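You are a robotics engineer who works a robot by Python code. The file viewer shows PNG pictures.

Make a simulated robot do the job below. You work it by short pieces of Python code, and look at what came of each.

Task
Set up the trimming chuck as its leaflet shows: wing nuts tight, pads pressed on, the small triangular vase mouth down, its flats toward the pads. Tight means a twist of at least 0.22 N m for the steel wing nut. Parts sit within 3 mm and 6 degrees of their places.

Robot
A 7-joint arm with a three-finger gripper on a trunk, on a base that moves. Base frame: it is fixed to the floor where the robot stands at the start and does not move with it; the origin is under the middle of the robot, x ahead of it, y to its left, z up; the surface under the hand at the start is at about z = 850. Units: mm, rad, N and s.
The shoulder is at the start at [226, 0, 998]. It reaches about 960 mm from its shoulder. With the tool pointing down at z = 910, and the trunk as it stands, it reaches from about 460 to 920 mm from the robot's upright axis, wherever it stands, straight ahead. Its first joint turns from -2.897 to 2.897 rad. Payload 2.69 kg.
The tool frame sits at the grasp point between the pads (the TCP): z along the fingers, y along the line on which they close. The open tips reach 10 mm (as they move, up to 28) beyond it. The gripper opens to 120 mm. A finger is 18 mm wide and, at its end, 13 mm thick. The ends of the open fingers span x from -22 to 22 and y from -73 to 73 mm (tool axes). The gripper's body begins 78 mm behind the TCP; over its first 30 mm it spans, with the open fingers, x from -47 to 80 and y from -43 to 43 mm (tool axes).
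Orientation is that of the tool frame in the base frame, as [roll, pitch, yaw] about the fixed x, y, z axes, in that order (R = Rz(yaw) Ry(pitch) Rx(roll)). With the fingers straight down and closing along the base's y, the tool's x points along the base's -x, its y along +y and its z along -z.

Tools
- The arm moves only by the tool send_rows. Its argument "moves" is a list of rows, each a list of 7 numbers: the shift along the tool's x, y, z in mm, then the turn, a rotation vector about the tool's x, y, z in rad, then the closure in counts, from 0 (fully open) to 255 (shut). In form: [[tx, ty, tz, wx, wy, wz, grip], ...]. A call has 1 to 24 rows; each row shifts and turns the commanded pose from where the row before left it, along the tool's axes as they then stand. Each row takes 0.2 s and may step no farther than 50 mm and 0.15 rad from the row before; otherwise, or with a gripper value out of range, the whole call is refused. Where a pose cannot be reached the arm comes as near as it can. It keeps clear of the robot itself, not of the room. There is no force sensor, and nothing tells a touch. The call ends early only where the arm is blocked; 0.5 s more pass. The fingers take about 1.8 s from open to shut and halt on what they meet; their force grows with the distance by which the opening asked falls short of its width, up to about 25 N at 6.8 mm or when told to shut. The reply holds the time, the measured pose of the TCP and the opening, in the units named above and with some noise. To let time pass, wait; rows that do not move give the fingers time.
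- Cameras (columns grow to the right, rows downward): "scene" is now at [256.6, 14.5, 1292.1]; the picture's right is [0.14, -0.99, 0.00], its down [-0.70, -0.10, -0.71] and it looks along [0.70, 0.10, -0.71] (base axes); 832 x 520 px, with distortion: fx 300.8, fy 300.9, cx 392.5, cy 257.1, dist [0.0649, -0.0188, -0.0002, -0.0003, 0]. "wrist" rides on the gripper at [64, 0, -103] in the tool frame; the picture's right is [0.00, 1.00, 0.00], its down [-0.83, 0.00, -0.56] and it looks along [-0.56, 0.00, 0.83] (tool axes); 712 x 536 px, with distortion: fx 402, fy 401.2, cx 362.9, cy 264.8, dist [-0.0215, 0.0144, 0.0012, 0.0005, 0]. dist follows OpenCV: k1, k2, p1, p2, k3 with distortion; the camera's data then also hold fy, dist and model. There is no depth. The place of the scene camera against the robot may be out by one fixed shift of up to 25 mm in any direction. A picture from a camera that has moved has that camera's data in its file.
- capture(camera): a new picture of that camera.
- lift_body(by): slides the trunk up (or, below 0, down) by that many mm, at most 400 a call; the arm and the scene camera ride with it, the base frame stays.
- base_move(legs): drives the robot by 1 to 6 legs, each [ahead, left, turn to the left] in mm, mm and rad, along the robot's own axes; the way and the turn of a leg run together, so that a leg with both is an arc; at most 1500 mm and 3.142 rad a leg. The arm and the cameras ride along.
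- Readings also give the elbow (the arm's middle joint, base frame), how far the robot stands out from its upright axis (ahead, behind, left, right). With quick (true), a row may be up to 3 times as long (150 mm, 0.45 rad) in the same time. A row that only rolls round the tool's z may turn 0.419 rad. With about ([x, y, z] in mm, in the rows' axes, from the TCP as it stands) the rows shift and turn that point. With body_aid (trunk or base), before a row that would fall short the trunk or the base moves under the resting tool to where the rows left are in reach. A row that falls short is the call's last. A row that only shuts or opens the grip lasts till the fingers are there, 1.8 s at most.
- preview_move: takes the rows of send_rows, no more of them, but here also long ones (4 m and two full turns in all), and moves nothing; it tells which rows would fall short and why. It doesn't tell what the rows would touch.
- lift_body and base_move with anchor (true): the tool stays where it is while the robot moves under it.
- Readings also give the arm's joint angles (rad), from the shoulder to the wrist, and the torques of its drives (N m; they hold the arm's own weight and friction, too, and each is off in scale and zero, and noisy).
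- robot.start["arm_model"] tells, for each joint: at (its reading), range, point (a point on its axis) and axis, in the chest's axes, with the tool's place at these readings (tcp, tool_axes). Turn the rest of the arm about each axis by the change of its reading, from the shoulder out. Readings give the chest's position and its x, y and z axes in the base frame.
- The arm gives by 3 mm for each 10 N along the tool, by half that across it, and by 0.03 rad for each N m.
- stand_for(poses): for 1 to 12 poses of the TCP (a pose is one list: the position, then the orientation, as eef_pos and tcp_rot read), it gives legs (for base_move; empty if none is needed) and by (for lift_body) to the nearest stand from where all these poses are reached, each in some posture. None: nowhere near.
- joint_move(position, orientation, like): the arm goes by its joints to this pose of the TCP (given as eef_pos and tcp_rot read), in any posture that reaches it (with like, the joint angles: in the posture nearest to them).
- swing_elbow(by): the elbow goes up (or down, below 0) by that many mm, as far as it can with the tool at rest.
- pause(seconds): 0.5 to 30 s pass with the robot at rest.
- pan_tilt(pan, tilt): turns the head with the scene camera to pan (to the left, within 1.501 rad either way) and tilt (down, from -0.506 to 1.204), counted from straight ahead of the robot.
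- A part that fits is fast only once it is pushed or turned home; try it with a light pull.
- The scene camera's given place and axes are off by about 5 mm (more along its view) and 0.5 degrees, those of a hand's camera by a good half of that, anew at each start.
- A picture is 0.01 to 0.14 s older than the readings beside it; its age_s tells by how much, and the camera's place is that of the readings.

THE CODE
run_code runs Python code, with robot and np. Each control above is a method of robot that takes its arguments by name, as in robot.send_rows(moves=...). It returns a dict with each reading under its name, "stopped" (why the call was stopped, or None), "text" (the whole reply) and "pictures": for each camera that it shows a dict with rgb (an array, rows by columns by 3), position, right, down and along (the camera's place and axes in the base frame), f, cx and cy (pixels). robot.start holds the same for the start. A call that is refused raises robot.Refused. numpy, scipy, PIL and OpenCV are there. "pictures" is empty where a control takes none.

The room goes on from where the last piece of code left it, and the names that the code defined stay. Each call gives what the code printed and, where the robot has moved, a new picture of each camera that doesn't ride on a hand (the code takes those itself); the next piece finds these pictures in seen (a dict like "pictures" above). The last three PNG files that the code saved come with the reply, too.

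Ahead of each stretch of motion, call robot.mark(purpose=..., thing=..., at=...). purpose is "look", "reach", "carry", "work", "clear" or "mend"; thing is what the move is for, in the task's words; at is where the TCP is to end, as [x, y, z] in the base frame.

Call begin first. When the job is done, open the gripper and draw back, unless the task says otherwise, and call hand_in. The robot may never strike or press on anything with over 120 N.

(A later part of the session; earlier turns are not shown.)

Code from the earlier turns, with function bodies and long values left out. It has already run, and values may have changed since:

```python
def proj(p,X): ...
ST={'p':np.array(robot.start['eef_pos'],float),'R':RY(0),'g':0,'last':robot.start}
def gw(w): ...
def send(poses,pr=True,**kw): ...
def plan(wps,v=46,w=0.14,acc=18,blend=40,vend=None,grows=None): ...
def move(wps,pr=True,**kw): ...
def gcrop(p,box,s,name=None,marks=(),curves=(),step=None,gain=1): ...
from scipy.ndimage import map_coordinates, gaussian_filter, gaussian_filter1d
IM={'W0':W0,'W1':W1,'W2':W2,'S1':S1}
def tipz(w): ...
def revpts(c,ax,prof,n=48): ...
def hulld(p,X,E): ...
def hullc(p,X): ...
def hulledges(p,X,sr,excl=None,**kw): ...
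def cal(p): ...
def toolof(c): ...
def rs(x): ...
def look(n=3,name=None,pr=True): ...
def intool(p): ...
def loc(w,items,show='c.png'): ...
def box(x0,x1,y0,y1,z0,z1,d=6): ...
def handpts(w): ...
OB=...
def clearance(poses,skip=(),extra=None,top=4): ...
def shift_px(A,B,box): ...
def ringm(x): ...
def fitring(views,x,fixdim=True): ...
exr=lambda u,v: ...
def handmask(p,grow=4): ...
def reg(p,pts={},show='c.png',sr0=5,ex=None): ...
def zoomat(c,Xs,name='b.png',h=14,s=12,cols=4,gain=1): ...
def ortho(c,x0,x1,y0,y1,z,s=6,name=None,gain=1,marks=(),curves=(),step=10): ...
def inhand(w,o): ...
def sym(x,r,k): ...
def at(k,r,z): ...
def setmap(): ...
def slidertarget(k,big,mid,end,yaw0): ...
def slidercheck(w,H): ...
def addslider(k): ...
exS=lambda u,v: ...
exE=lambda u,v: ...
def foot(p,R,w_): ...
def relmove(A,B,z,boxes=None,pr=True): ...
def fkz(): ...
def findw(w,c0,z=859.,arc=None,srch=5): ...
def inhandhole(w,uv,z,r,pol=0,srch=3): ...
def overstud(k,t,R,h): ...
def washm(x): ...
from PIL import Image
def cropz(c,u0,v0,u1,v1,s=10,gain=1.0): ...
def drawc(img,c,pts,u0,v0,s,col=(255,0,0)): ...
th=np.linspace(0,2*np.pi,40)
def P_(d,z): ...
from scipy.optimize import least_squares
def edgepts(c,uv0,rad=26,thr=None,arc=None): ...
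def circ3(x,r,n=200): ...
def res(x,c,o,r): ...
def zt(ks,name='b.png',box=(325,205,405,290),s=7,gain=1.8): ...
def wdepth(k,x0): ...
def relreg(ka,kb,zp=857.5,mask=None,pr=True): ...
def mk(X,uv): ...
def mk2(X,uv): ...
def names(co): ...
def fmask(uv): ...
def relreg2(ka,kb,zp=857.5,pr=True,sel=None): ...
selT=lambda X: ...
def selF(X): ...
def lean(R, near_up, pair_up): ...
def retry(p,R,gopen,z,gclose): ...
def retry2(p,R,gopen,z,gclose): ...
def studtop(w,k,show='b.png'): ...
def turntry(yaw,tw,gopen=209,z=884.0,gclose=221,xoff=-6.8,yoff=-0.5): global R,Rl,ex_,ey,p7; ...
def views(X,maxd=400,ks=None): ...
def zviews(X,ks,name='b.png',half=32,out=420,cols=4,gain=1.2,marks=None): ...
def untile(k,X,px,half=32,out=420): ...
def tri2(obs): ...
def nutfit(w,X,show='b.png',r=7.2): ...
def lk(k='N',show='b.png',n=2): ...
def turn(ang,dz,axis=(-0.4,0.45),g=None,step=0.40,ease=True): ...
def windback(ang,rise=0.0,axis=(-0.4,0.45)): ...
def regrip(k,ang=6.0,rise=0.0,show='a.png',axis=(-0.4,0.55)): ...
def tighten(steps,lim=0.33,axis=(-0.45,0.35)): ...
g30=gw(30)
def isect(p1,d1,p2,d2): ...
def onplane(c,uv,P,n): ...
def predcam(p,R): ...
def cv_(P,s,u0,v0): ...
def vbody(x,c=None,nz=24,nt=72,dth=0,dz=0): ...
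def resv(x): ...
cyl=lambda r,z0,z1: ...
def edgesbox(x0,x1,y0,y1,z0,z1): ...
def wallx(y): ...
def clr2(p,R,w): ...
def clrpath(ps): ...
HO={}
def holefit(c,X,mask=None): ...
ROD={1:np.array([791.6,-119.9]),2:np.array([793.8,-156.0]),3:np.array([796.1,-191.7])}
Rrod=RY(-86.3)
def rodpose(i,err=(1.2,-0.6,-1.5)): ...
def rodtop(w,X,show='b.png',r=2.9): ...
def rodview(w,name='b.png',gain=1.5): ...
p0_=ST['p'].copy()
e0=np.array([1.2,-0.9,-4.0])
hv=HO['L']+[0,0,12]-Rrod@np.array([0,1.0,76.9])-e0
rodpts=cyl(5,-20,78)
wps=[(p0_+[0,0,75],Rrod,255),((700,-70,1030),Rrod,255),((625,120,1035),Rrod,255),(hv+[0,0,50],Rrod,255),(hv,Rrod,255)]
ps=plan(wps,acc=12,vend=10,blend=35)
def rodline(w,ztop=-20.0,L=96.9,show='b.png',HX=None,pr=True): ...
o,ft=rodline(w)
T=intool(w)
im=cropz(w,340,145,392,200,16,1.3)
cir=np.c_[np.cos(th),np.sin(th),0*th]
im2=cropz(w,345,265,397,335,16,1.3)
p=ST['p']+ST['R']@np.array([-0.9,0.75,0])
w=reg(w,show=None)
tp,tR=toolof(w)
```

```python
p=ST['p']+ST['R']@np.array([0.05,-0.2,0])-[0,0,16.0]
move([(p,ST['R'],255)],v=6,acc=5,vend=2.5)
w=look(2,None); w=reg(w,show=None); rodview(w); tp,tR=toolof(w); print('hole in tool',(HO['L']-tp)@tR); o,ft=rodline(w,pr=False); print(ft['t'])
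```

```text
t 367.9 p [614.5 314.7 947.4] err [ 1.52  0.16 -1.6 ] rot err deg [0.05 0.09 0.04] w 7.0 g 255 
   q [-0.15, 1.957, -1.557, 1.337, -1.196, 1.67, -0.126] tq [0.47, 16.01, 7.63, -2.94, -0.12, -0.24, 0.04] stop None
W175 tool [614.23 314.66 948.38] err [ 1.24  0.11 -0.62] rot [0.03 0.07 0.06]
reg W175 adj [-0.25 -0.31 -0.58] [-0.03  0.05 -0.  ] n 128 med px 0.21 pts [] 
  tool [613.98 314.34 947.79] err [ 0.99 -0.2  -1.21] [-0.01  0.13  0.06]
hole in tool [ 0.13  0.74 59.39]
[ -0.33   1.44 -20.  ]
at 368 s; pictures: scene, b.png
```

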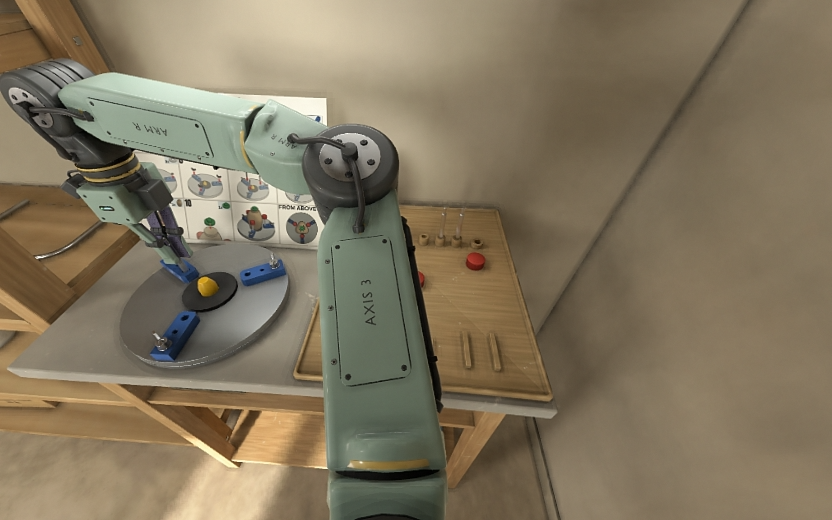

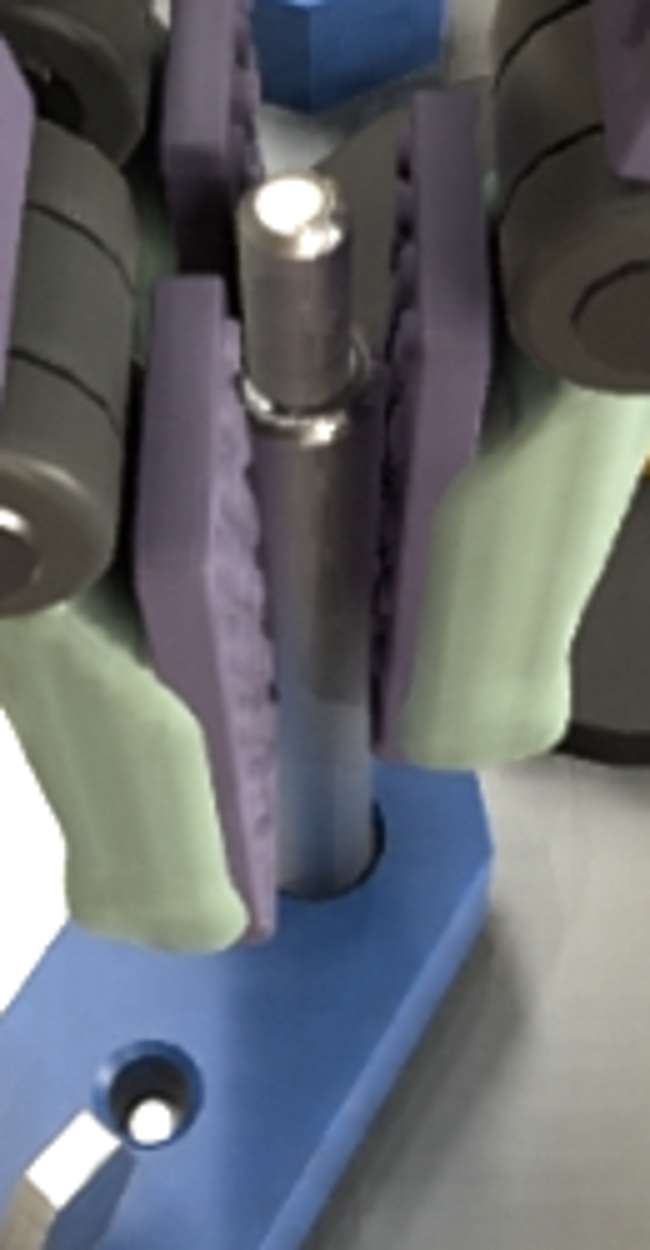

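```python
robot.mark(purpose='clear',thing='rod 1',at=[613.5,314.5,1030])
send([(ST['p']+[0,0,2],ST['R'],g30),(ST['p']+[0,0,2],ST['R'],g30)])
w=look(2,None); w=reg(w,show=None); t,f=rodtop(w,np.r_[HO['L'][:2],967.0])
```

```text
t 368.8 p [616.2 313.5 947.6] err [ 3.22 -1.04 -3.4 ] rot err deg [0.05 0.09 0.04] w 30.4 g 191 
   q [-0.148, 1.957, -1.557, 1.34, -1.197, 1.67, -0.126] tq [0.06, 18.64, 9.7, -4.23, -0.01, 0.02, -0.06] stop None
W176 tool [615.7  312.99 947.33] err [ 2.72 -1.55 -3.67] rot [0.02 0.1  0.04]
reg W176 adj [-1.38  1.06 -0.41] [ 0.01  0.08 -0.02] n 127 med px 0.25 pts [] 
  tool [614.33 314.05 946.92] err [ 1.34 -0.49 -4.08] [0.03 0.18 0.03]
top [614.79 313.71 967.  ] r 2.51 rms 0.34 in tool [ -0.36   0.38 -20.08]
at 369 s; pictures: scene, b.png
```

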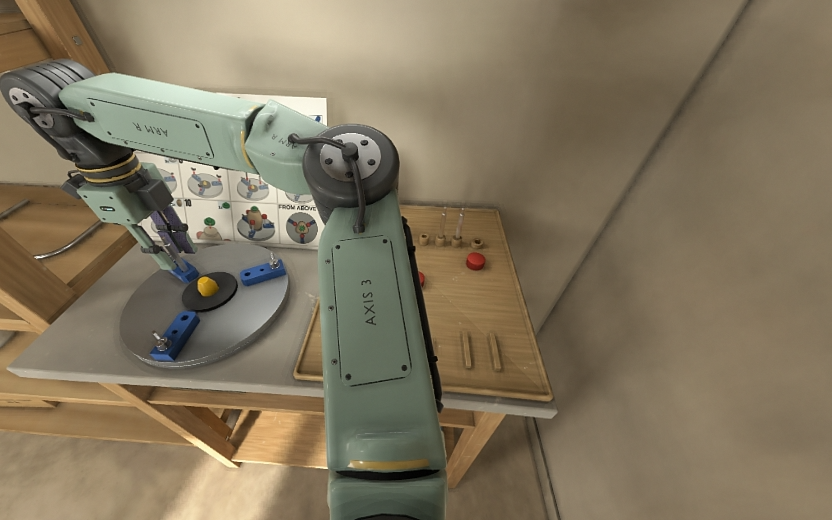

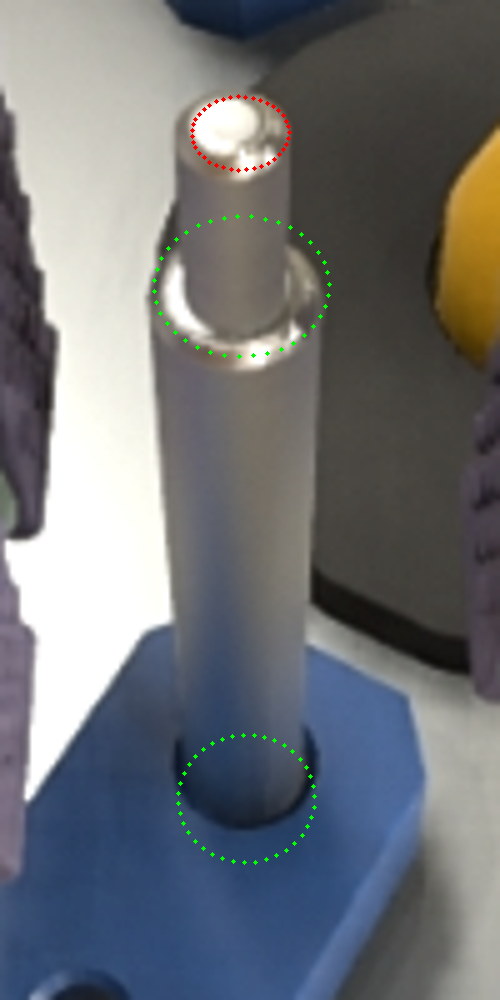

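```python
OB['rodL']=(614.6,314.4,5.5,968)
def gorod(i,via):
    p0_=ST['p'].copy(); gp=np.r_[ROD[i],934.6]-Rrod@np.array([0,1.1,0])-[0.9,-0.3,-4.5]
    wps=[(p0_+[0,0,88],ST['R'],g30)]+[(v,Rrod,g30) for v in via]+[(gp+[0,0,85],Rrod,g30),(gp,Rrod,g30)]
    ps=plan(wps,vend=9,blend=30); clearance(ps,skip=('vase','vasetop'),top=4); clrpath(ps)
    robot.mark(purpose='reach',thing='rod %d'%i,at=list(np.round(gp,1)))
    send(ps); w=look(3,None); t,f=rodtop(w,np.r_[ROD[i],953.4]); return t
t=gorod(2,[(655,20,1040),(735,-135,1035)])
```

```text
clear: [('rod2', 7.7), ('rodL', 8.1), ('rod3', 13.2), ('studL', 30.2)]
vase 43.9 wall 128.0
t 372.9 p [ 794.3 -156.8  935.6] err [ 2.5  -1.03 -3.5 ] rot err deg [0.05 0.09 0.04] w 30.4 g 191 
   q [0.813, 1.82, -1.398, 1.457, -1.337, 1.766, -0.948] tq [-0.42, 17.74, 9.71, -2.7, -0.05, -0.19, 0.02] stop None
W177 tool [ 793.82 -156.38  934.54] err [ 2.01 -0.6  -4.56] rot [0.07 0.03 0.03]
top [ 795.22 -156.44  953.4 ] r 3.05 rms 0.15 in tool [ -0.13   1.39 -18.86]
at 373 s; pictures: scene, b.png
```

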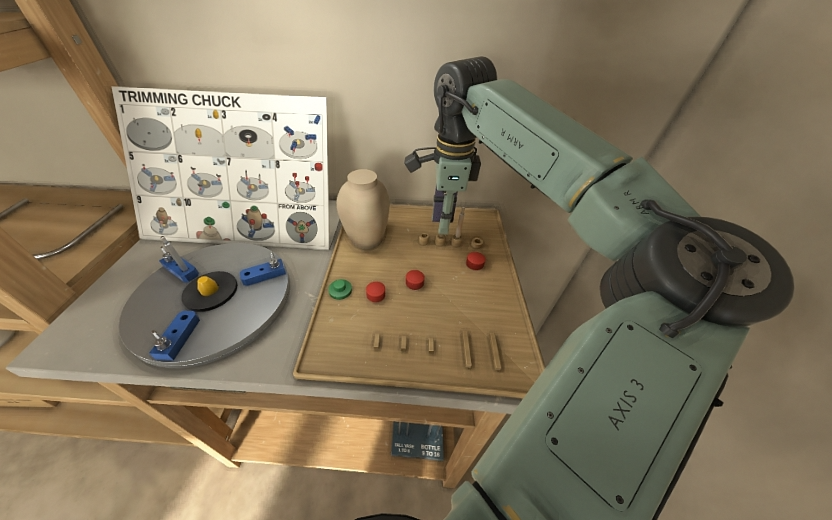

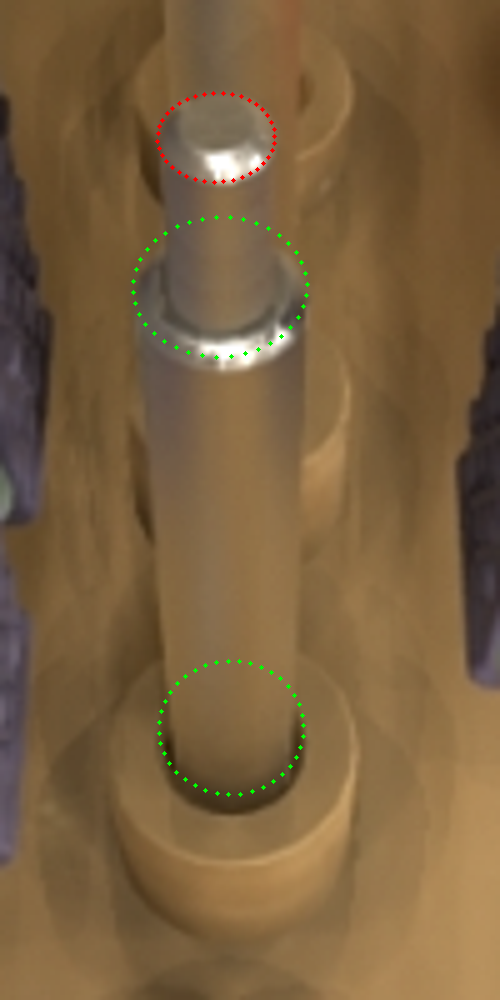

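```python
def takerod(i,k,via,t):
    p=ST['p']+ST['R']@np.array([np.clip(t[0]+0.5,-1,1),np.clip(t[1]-1.1,-1,1),0])
    send([(p,ST['R'],gw(20)),(p,ST['R'],255)])
    assert 6<ST['last']['gripper_width']<8
    del OB['rod%d'%i]
    p0_=ST['p'].copy(); hv=HO[k]+[0,0,12]-Rrod@np.array([0,1.0,76.9])-np.array([1.0,-0.3,-4.0])
    wps=[(p0_+[0,0,75],Rrod,255)]+[(v,Rrod,255) for v in via]+[(hv+[0,0,45],Rrod,255),(hv,Rrod,255)]
    ps=plan(wps,acc=12,vend=10,blend=35); clearance(ps,skip=('vase','vasetop','so%d'%i,'tray'),extra=rodpts,top=5); clrpath(ps)
    robot.mark(purpose='carry',thing='rod %d'%i,at=list(np.round(HO[k]+[0,0,59],1)))
    send(ps); w=look(3,None); w=reg(w,show=None); return rodcheck(w,k)
def rodcheck(w,k):
    o,ft=rodline(w); T=intool(w); tp,tR=toolof(w); hf=holefit(w,HO[k],handmask(IM[w['id']]))[0]; print('hole in tool',(HO[k]-tp)@tR,'seen',(hf-tp)@tR)
    im=cropz(w,340,145,392,200,16,1.3); drawc(im,T,np.array([0,0.95,75.9])+5*cir,340,145,16); drawc(im,w,HO[k]+6.1*cir,340,145,16,(0,255,0))
    Image.fromarray(im[::-1,::-1]).save('a.png'); rodview(w); return w
w=takerod(2,'N',[(700,-95,1030),(545,170,1030)],t)
```

```text
t 374.1 p [ 794.3 -155.8  934.3] err [ 2.24 -0.42 -4.8 ] rot err deg [0.05 0.09 0.04] w 7.3 g 255 
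   q [0.81, 1.82, -1.4, 1.452, -1.339, 1.766, -0.949] tq [0.14, 17.91, 9.99, -2.48, -0.07, -0.11, 0.05] stop None
clear: [('rod3', 9.3), ('slN0', 16.8), ('slN1', 16.8), ('slN2', 17.1), ('so1', 19.4)]
vase 57.6 wall 127.7
t 378.0 p [518.4 252.6 977.1] err [ 2.22  0.92 -4.2 ] rot err deg [0.05 0.09 0.04] w 7.3 g 255 
   q [0.035, 1.99, -1.351, 1.745, -1.115, 1.696, 0.15] tq [0.16, 14.96, 9.74, -4.52, 0.01, -0.02, 0.11] stop None
W178 tool [517.62 251.88 977.15] err [ 1.44  0.19 -4.15] rot [0.01 0.03 0.03]
reg W178 adj [-0.39 -0.39 -0.27] [-0.02  0.07 -0.01] n 66 med px 0.39 pts [] 
  tool [517.23 251.49 976.88] err [ 1.06 -0.19 -4.42] [-0.01  0.1   0.02]
axis y by z [[48.0, 1.14], [52.0, 1.14], [56.0, 1.1], [60.0, 1.14], [64.0, 1.06], [68.0, 0.98], [72.0, 0.94]]
top [ -0.46   0.82 -20.  ] 2.54 0.37
hole in tool [-0.1   1.09 88.48] seen [-0.46  0.84 88.48]
at 378 s; pictures: scene, a.png, b.png
```

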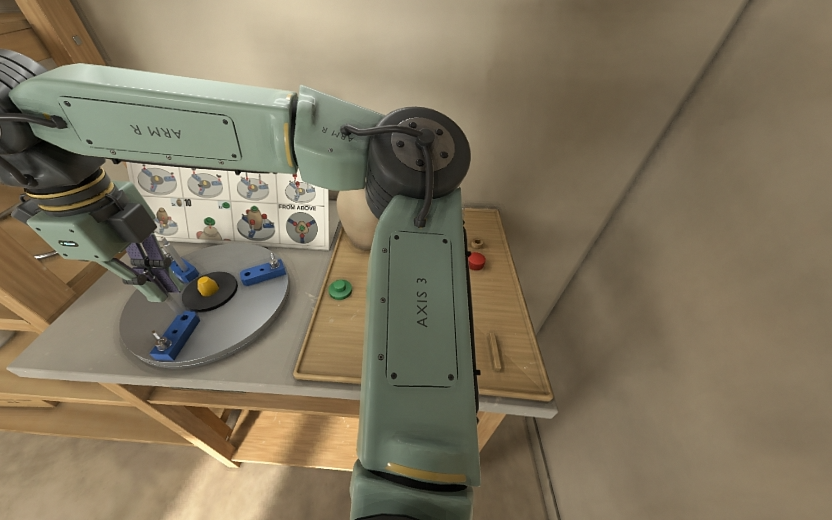

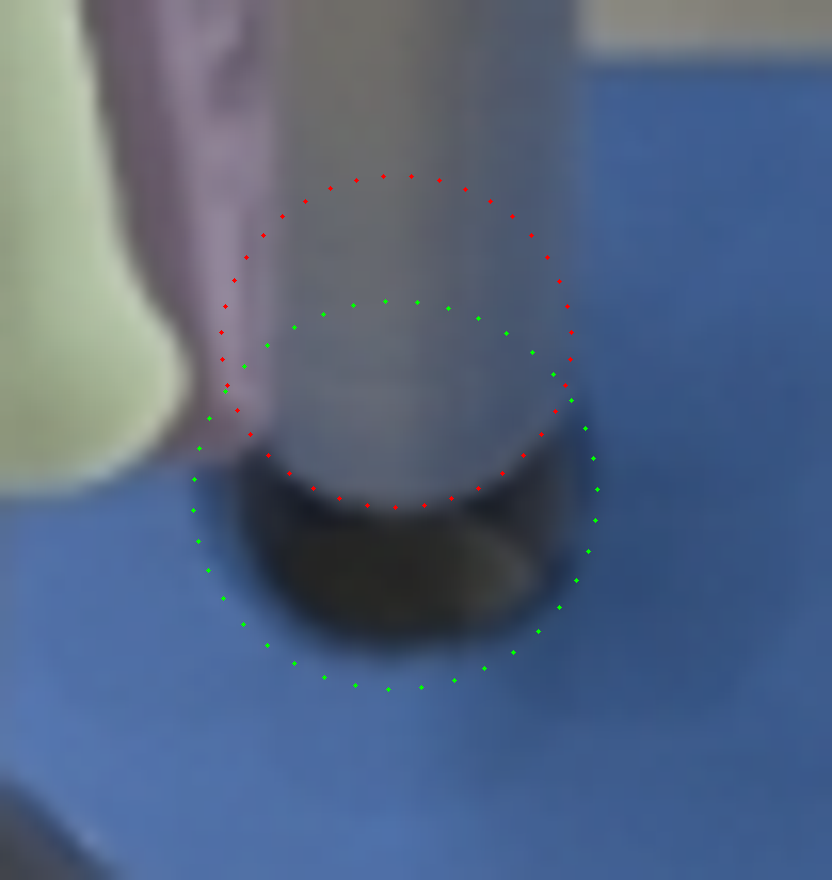

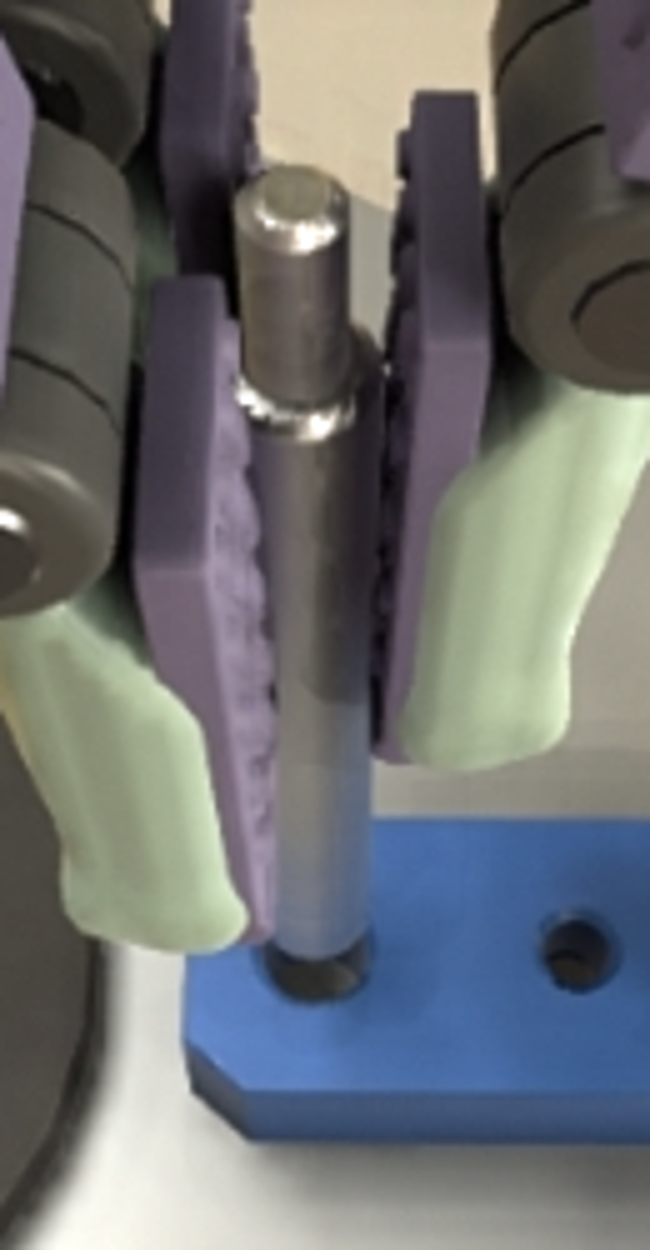

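```python
def insertrod(k,dxy,depth):
    p=ST['p']+ST['R']@np.r_[dxy,0]
    move([(p-[0,0,6],ST['R'],255),(p-[0,0,depth],ST['R'],255)],v=5.5,acc=5,vend=2.5,blend=2)
    w=look(2,None); w=reg(w,show=None); rodview(w); tp,tR=toolof(w); print('hole in tool',(HO[k]-tp)@tR); o,ft=rodline(w,pr=False); print(ft['t'])
insertrod('N',[-0.3,0.0],31.2)
```

```text
t 379.6 p [518.2 251.2 947.5] err [ 2.   -0.19 -2.6 ] rot err deg [0.05 0.15 0.04] w 7.3 g 255 
   q [0.044, 1.955, -1.389, 1.791, -1.152, 1.653, 0.166] tq [0.05, 14.35, 8.61, -3.66, -0.17, -0.19, 0.07] stop None
W179 tool [517.96 251.06 947.67] err [ 1.76 -0.32 -2.43] rot [0.03 0.13 0.05]
reg W179 adj [-0.39 -0.06 -0.16] [-0.    0.04 -0.  ] n 53 med px 0.32 pts [] 
  tool [517.57 251.   947.51] err [ 1.37 -0.39 -2.59] [0.03 0.18 0.05]
hole in tool [ 0.37  0.81 59.11]
[ -0.54   0.79 -20.  ]
at 380 s; pictures: scene, b.png
```

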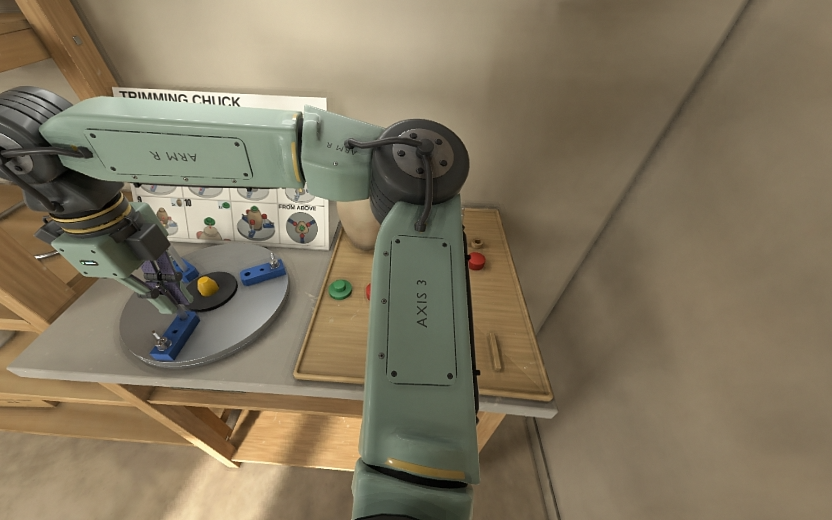

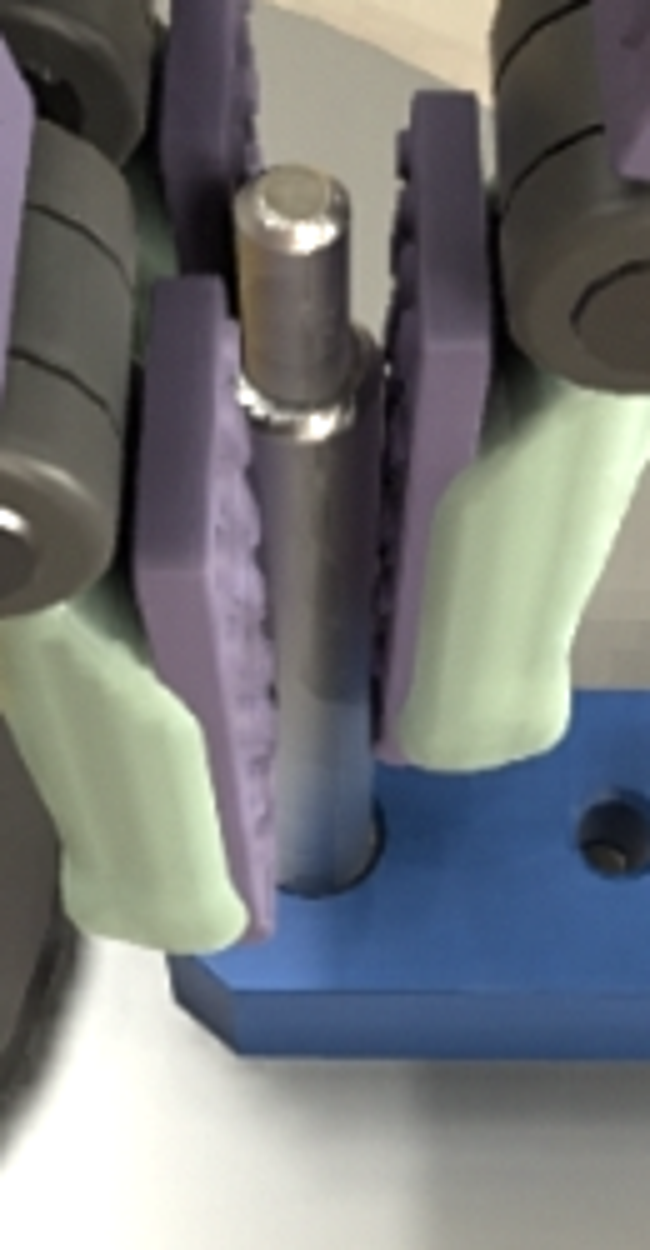

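```python
robot.mark(purpose='clear',thing='rod 2',at=[517,251,1035])
send([(ST['p']+[0,0,1.5],ST['R'],g30),(ST['p']+[0,0,1.5],ST['R'],g30)],pr=False)
w=look(2,None); w=reg(w,show=None); t,f=rodtop(w,np.r_[HO['N'][:2],966.5],show='a.png'); RT_={'L':np.array([614.6,314.0]),'N':f['c'][:2]}
OB['rodN']=(518.2,251.4,5.5,968)
assert np.linalg.norm(t[:2])<3
t=gorod(3,[(730,-150,1035)])
```

```text
W180 tool [517.84 251.   947.6 ] err [ 1.64 -0.39 -4.  ] rot [ 0.06 -0.    0.05]
reg W180 adj [-0.42 -0.02 -0.21] [ 0.    0.04 -0.  ] n 64 med px 0.21 pts [] 
  tool [517.42 250.98 947.39] err [ 1.22 -0.41 -4.21] [0.06 0.04 0.05]
top [518.65 250.83 966.5 ] r 2.66 rms 0.27 in tool [ -0.2    1.21 -19.11]
clear: [('rod3', 7.6), ('rodN', 7.7), ('studN', 30.7), ('so3', 32.2)]
vase 51.5 wall 128.0
t 384.5 p [ 795.  -190.9  934.1] err [ 0.9   0.57 -5.  ] rot err deg [0.05 0.09 0.04] w 30.4 g 191 
   q [0.862, 1.799, -1.386, 1.438, -1.363, 1.78, -1.016] tq [0.04, 18.46, 9.8, -2.53, -0.01, -0.03, -0.01] stop None
W181 tool [ 794.78 -191.5   933.73] err [ 0.68 -0.03 -5.37] rot [0.03 0.05 0.03]
top [ 795.95 -192.92  953.4 ] r 2.44 rms 0.27 in tool [ -1.48   1.06 -19.67]
at 385 s; pictures: scene, a.png, b.png
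```

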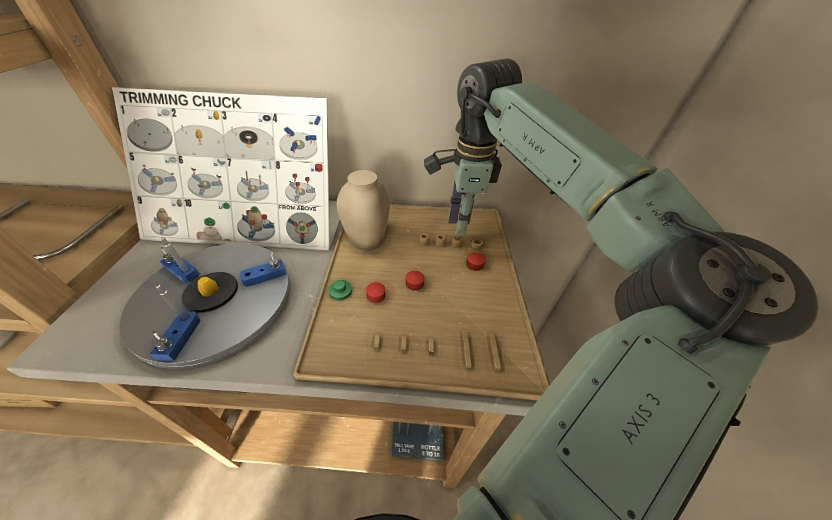

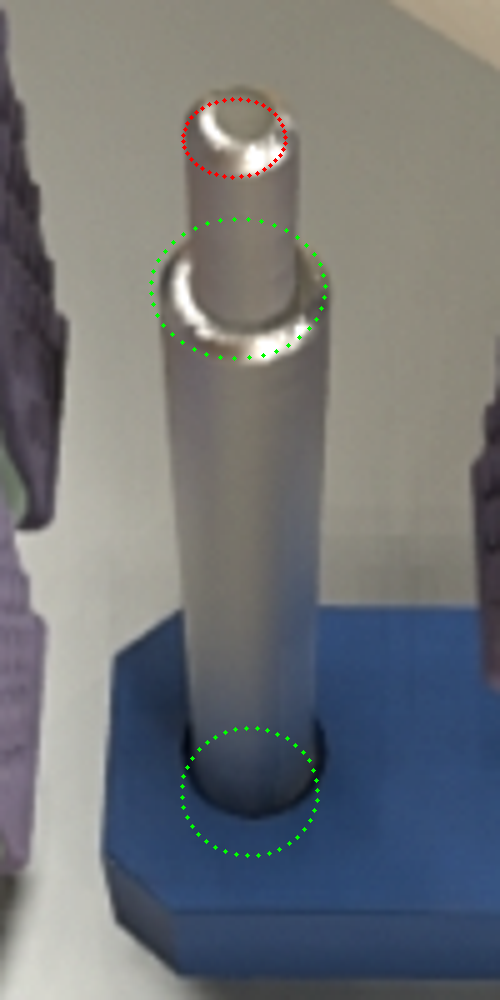

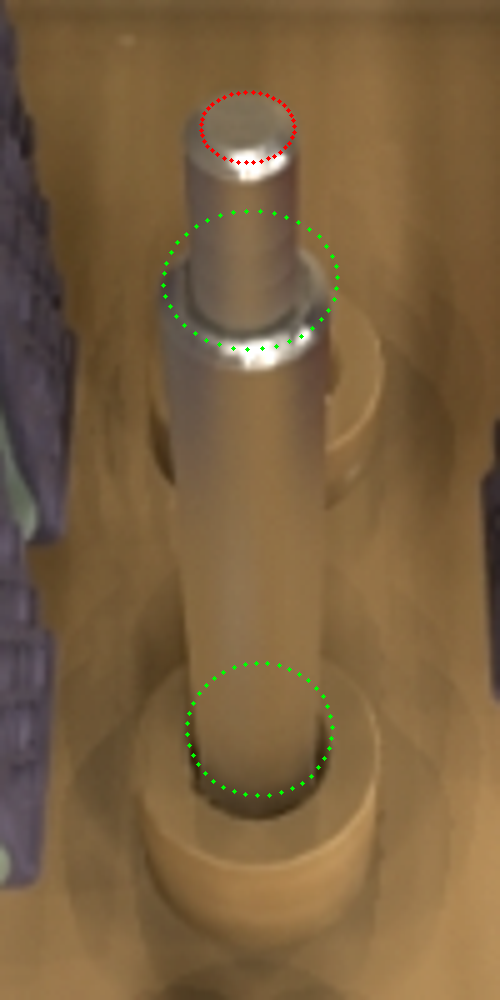

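```python
w=takerod(3,'R',[(700,-105,1025),(630,110,1030)],np.array([-0.8,1.4]))
```

```text
t 385.7 p [ 795.9 -191.2  934. ] err [ 1.48  0.55 -5.1 ] rot err deg [ 0.06 -0.03 -0.02] w 7.5 g 255 
   q [0.864, 1.799, -1.386, 1.438, -1.363, 1.78, -1.019] tq [-0.31, 18.12, 10.15, -2.33, -0.09, -0.06, 0.02] stop None
clear: [('slR0', 16.8), ('slR1', 16.8), ('slR2', 18.0), ('so2', 19.8), ('slR3', 24.9)]
vase 57.0 wall 127.7
t 389.3 p [621.4 199.4 976.9] err [ 1.64 -0.46 -4.4 ] rot err deg [-0.05 -0.04 -0.02] w 6.7 g 255 
   q [0.192, 2.0, -1.412, 1.621, -1.129, 1.693, -0.143] tq [0.54, 16.03, 9.71, -5.07, 0.08, 0.01, 0.03] stop None
W182 tool [621.84 199.69 976.83] err [ 2.08 -0.17 -4.47] rot [ 0.02 -0.03  0.03]
reg W182 adj [-0.87  0.23  0.04] [0.02 0.04 0.01] n 77 med px 0.22 pts [] 
  tool [620.97 199.92 976.87] err [ 1.2   0.06 -4.43] [0.04 0.01 0.04]
axis y by z [[48.0, 1.14], [52.0, -0.1], [56.0, -1.14], [60.0, 1.46], [64.0, 1.42], [68.0, 1.42], [72.0, 1.66]]
top [ -0.44   0.9  -20.  ] 1.89 0.32
hole in tool [-0.41  0.79 88.47] seen [-0.46  0.41 88.47]
at 389 s; pictures: scene, a.png, b.png
```

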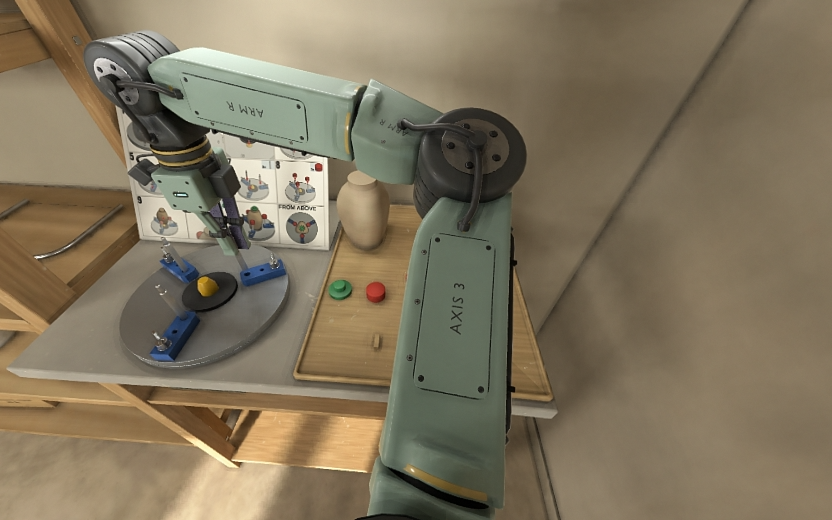

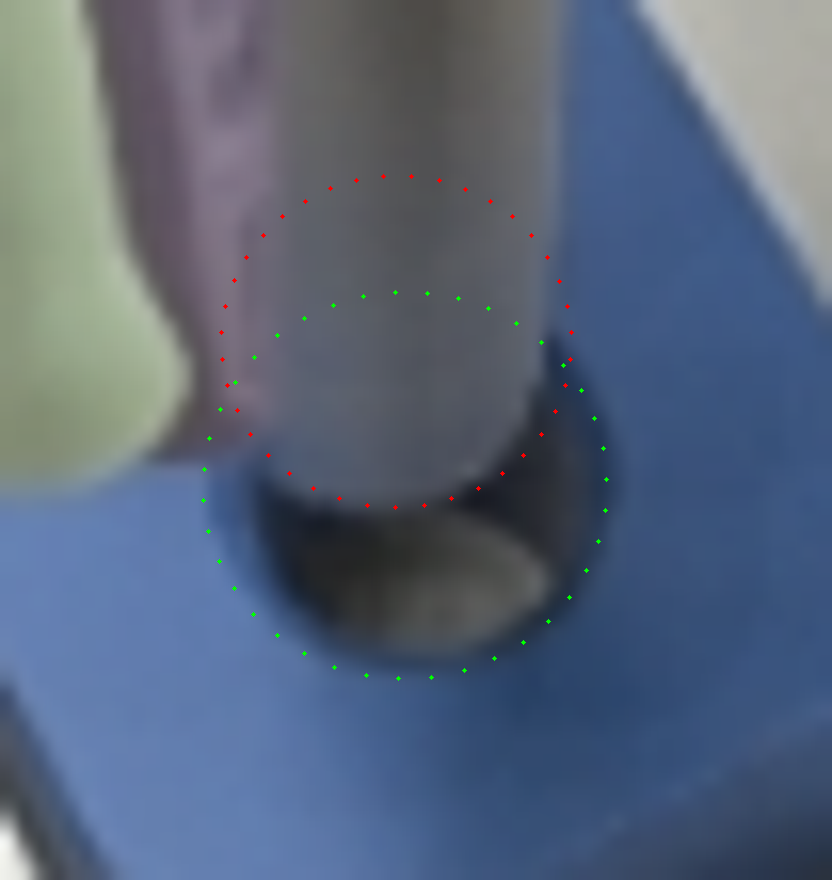

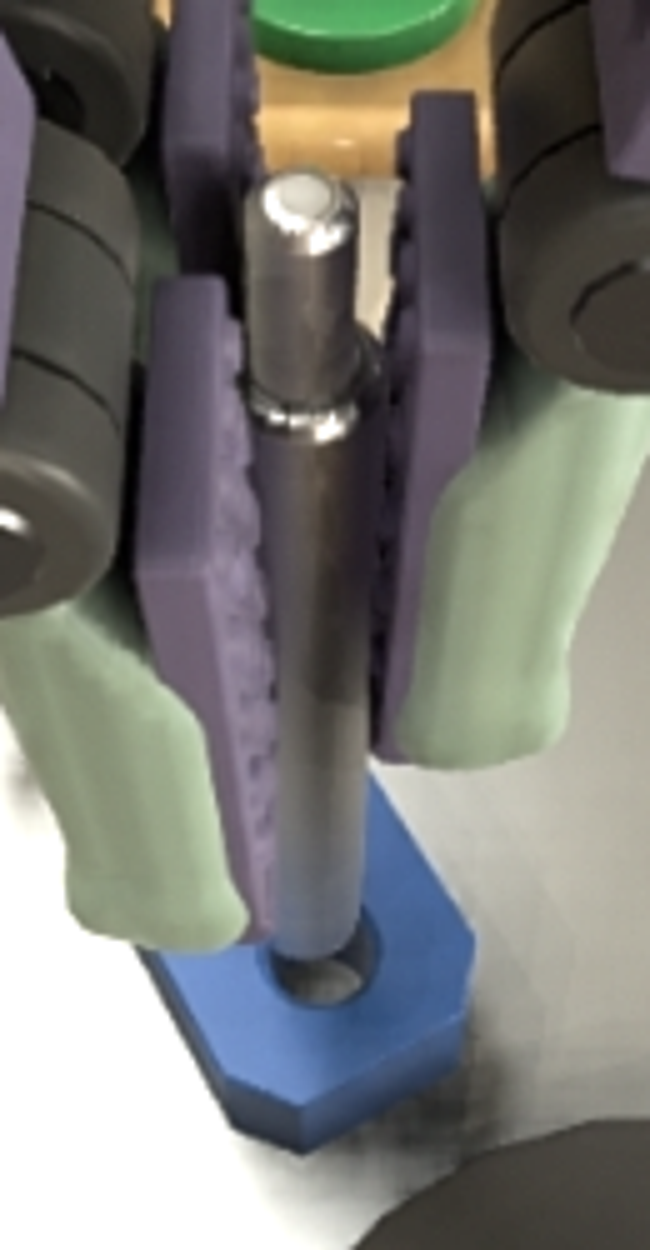

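```python
insertrod('R',[-0.45,-1.15],31.4)
```

```text
t 390.9 p [619.2 200.6 947.9] err [ 0.55  1.27 -2.  ] rot err deg [ 0.19 -0.31 -0.14] w 6.7 g 255 
   q [0.202, 1.969, -1.443, 1.676, -1.166, 1.644, -0.12] tq [-0.7, 13.89, 8.54, -2.56, 0.52, -0.03, 0.09] stop None
W183 tool [619.35 199.57 947.87] err [ 0.7   0.24 -2.03] rot [ 0.16 -0.32 -0.09]
reg W183 adj [-0.14 -0.65 -0.34] [-0.04 -0.    0.01] n 69 med px 0.25 pts [] 
  tool [619.21 198.92 947.53] err [ 0.57 -0.41 -2.37] [ 0.13 -0.32 -0.08]
hole in tool [ 0.43  2.25 59.15]
[ -0.63   0.32 -20.  ]
at 391 s; pictures: scene, b.png
```

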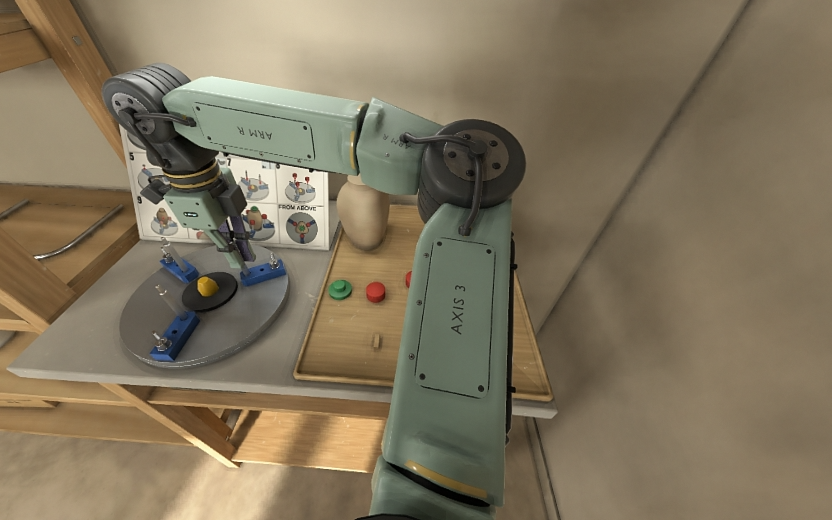

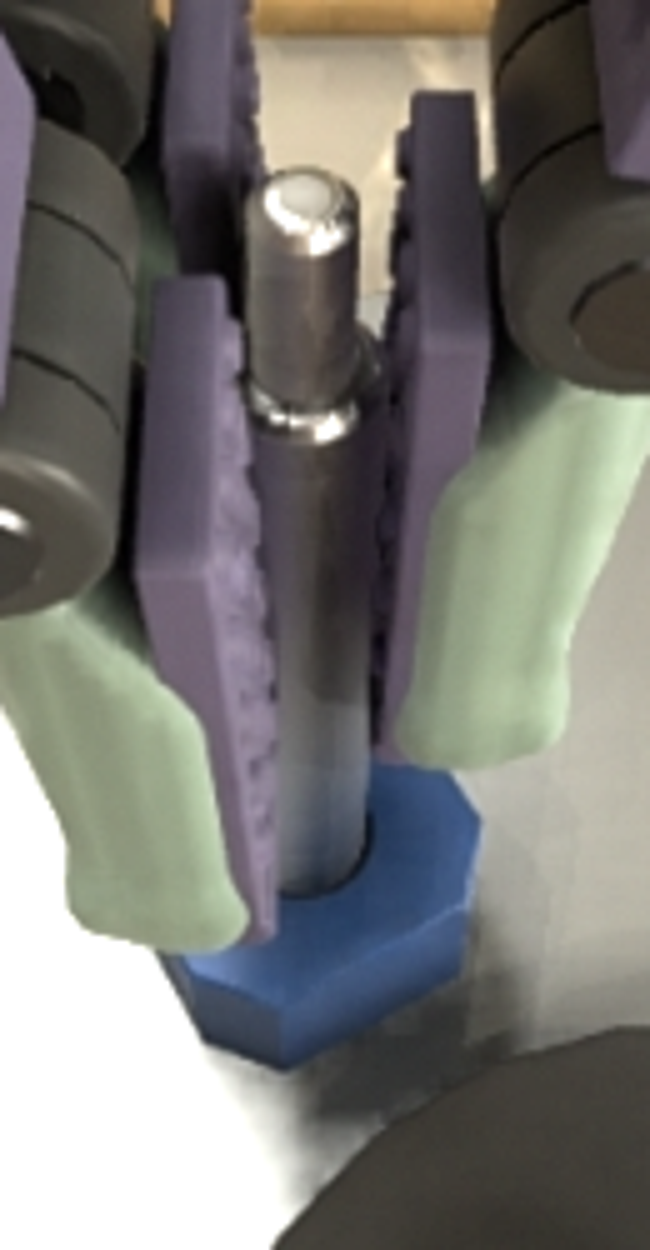

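```python
robot.mark(purpose='clear',thing='rod 3',at=[620,199.5,1035])
p=ST['p']+[0,0,1.8]+ST['R']@np.array([0,1.0,0])
send([(p,ST['R'],g30),(p,ST['R'],g30)],pr=False)
w=look(3,None); w=reg(w,show=None); t,f=rodtop(w,np.r_[HO['R'][:2],966.5],show='a.png'); RT_['R']=f['c'][:2]
OB['rodR']=(621.5,199.6,5.5,968)
RED={1:np.array([629.4,-40.3]),2:np.array([669.5,-110.2]),3:np.array([738.7,-229.4])}
for i in RED: print(i,views(np.r_[RED[i],870],330)[-8:])
zviews(np.r_[RED[1],868],['W173','W178','W182','W145'],'b.png',half=30,out=400)
zviews(np.r_[RED[3],868],['W142','W144','W145','W181'],'c.png',half=30,out=400)
print([round(tipz(x),1) for x in (10,36,52,60,80,100,120)])
```

```text
W184 tool [621.08 199.37 947.38] err [ 1.44 -0.03 -4.32] rot [ 0.06  0.24 -0.03]
reg W184 adj [-0.46 -0.47 -0.21] [-0.03  0.01  0.01] n 65 med px 0.19 pts [] 
  tool [620.62 198.9  947.17] err [ 0.98 -0.5  -4.53] [ 0.03  0.26 -0.02]
top [621.31 198.1  966.5 ] r 2.37 rms 0.44 in tool [ -0.82   0.55 -19.34]
1 [('W26', 277, [584, 409]), ('W27', 261, [617, 468]), ('W33', 329, [189, 420]), ('W34', 319, [177, 444]), ('W35', 309, [164, 476]), ('W123', 192, [376, 329]), ('W124', 175, [376, 368]), ('W155', 306, [298, 466])]
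2 [('W60', 319, [694, 483]), ('W61', 307, [659, 484]), ('W62', 298, [649, 487]), ('W123', 235, [257, 398]), ('W124', 222, [245, 437]), ('W171', 209, [77, 151]), ('W172', 209, [71, 147]), ('W177', 203, [31, 49])]
3 [('W142', 244, [109, 342]), ('W143', 228, [74, 388]), ('W144', 228, [74, 388]), ('W145', 302, [200, 131]), ('W171', 247, [264, 359]), ('W172', 246, [261, 358]), ('W177', 222, [251, 311]), ('W181', 201, [243, 255])]
[np.float64(27.2), np.float64(27.9), np.float64(27.1), np.float64(26.3), np.float64(23.0), np.float64(17.8), np.float64(10.0)]
at 392 s; pictures: scene, a.png, b.png, c.png
```

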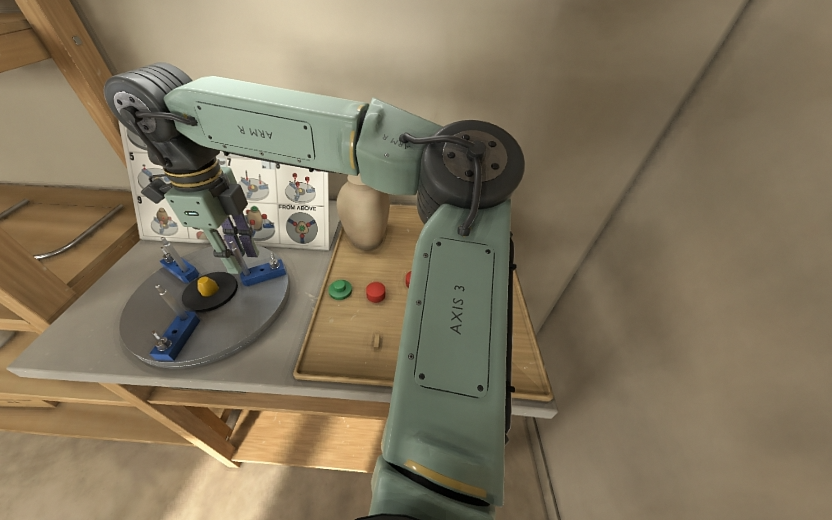

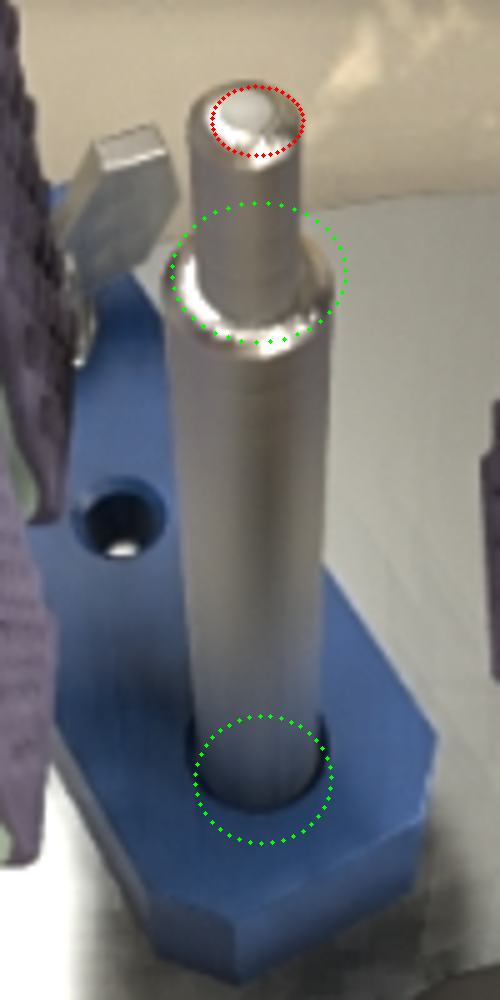

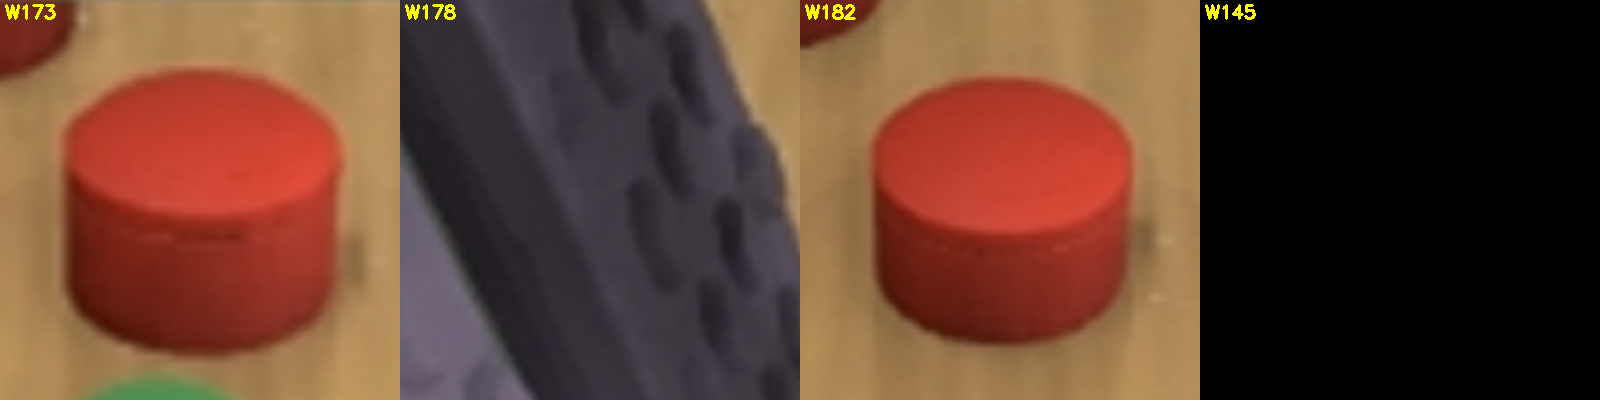

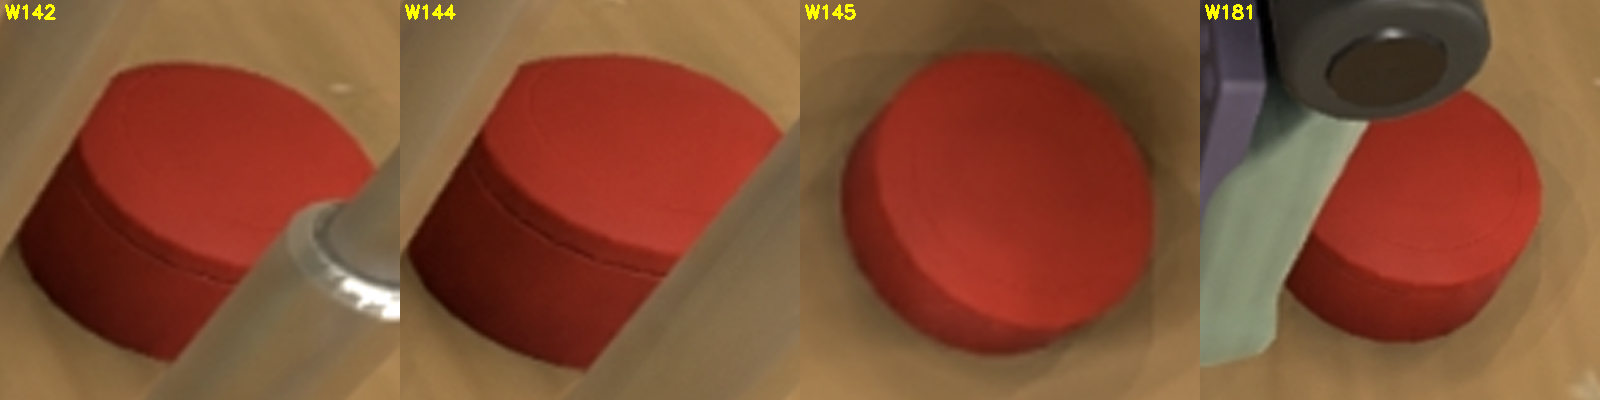

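```python
def padprof(r,h,hd): return [(0,r),(h,r)]+[(h+hd*(1-u*u),r*u) for u in (.85,.7,.5,.3,.02)]
RED_CH=(1,-1.3,0.3)
def padedges(c,C,prof,sr=3,ax=(0,0,1),excl=None): return hulledges(c,revpts(C,ax,prof),sr,excl=excl,chan=RED_CH,pol=-1)
obs={1:['W173','W182'],2:['W171','W172','W177'],3:['W145']}
x=np.r_[18,17.5,4,RED[1],RED[2],RED[3]]
for sr in (4,2):
    E={(i,k):padedges(cal(IM[k]),np.r_[x[1+2*i:3+2*i],857.5],padprof(*x[:3]),sr) for i in obs for k in obs[i]}
    CC={k:cal(IM[k]) for i in obs for k in obs[i]}
    s=least_squares(lambda x:np.concatenate([hulld(CC[k],revpts(np.r_[x[1+2*i:3+2*i],857.5],(0,0,1),padprof(*x[:3])),e) for (i,k),e in E.items()]),x,loss='soft_l1',f_scale=.4,diff_step=1e-5); x=s.x
print(np.round(x,2),np.median(abs(s.fun))); PADP=x[:3].copy()
for i in RED: RED[i]=x[1+2*i:3+2*i].copy()
spig=[(-9,3),(-1,3),(-.3,2.7),(0,2)]
def spigfit(c,X,show=False):
    X=np.array(X,float); x=X[:2].copy()
    for sr in (4,2,1.5):
        v0=proj(c,np.r_[x,X[2]-7])[1]
        E=hulledges(c,revpts(np.r_[x,X[2]],(0,0,1),spig),sr,excl=lambda u,v:v<v0)
        s=least_squares(lambda x:hulld(c,revpts(np.r_[x,X[2]],(0,0,1),spig),E),x,loss='cauchy',f_scale=.4,diff_step=1e-5); x=s.x
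    return x,np.median(abs(s.fun)),E
ims=[]
for k,kk in (('L','W176'),('N','W180'),('R','W184')):
    c=cal(IM[kk]); xy,m,E=spigfit(c,np.r_[RT_[k],967.4]); print(k,xy,m,'hole',HO[k][:2]); RT_[k]=xy
    uv=proj(c,np.r_[xy,962]); ims.append(np.array(gcrop(c,(uv[0]-28,uv[1]-45,uv[0]+28,uv[1]+35),8,None,curves=[hullc(c,revpts(np.r_[xy,967.4],(0,0,1),spig))[::2],proj(c,np.r_[xy,952.4]+5*cir)]))[:640,:440])
Image.fromarray(np.hstack(ims)[::-1,::-1]).save('a.png')
```

```text
[  17.68   17.72    6.09  629.    -40.24  669.81 -110.43  738.85 -229.08] 0.3117441237933747
L [615.19 314.22] 0.17819668068239025 hole [614.58 314.52]
N [518.3 250.6] 0.1776574356472338 hole [518.18 251.45]
R [621.96 198.48] 0.14161751191574012 hole [621.76 199.62]
at 392 s; pictures: a.png
```

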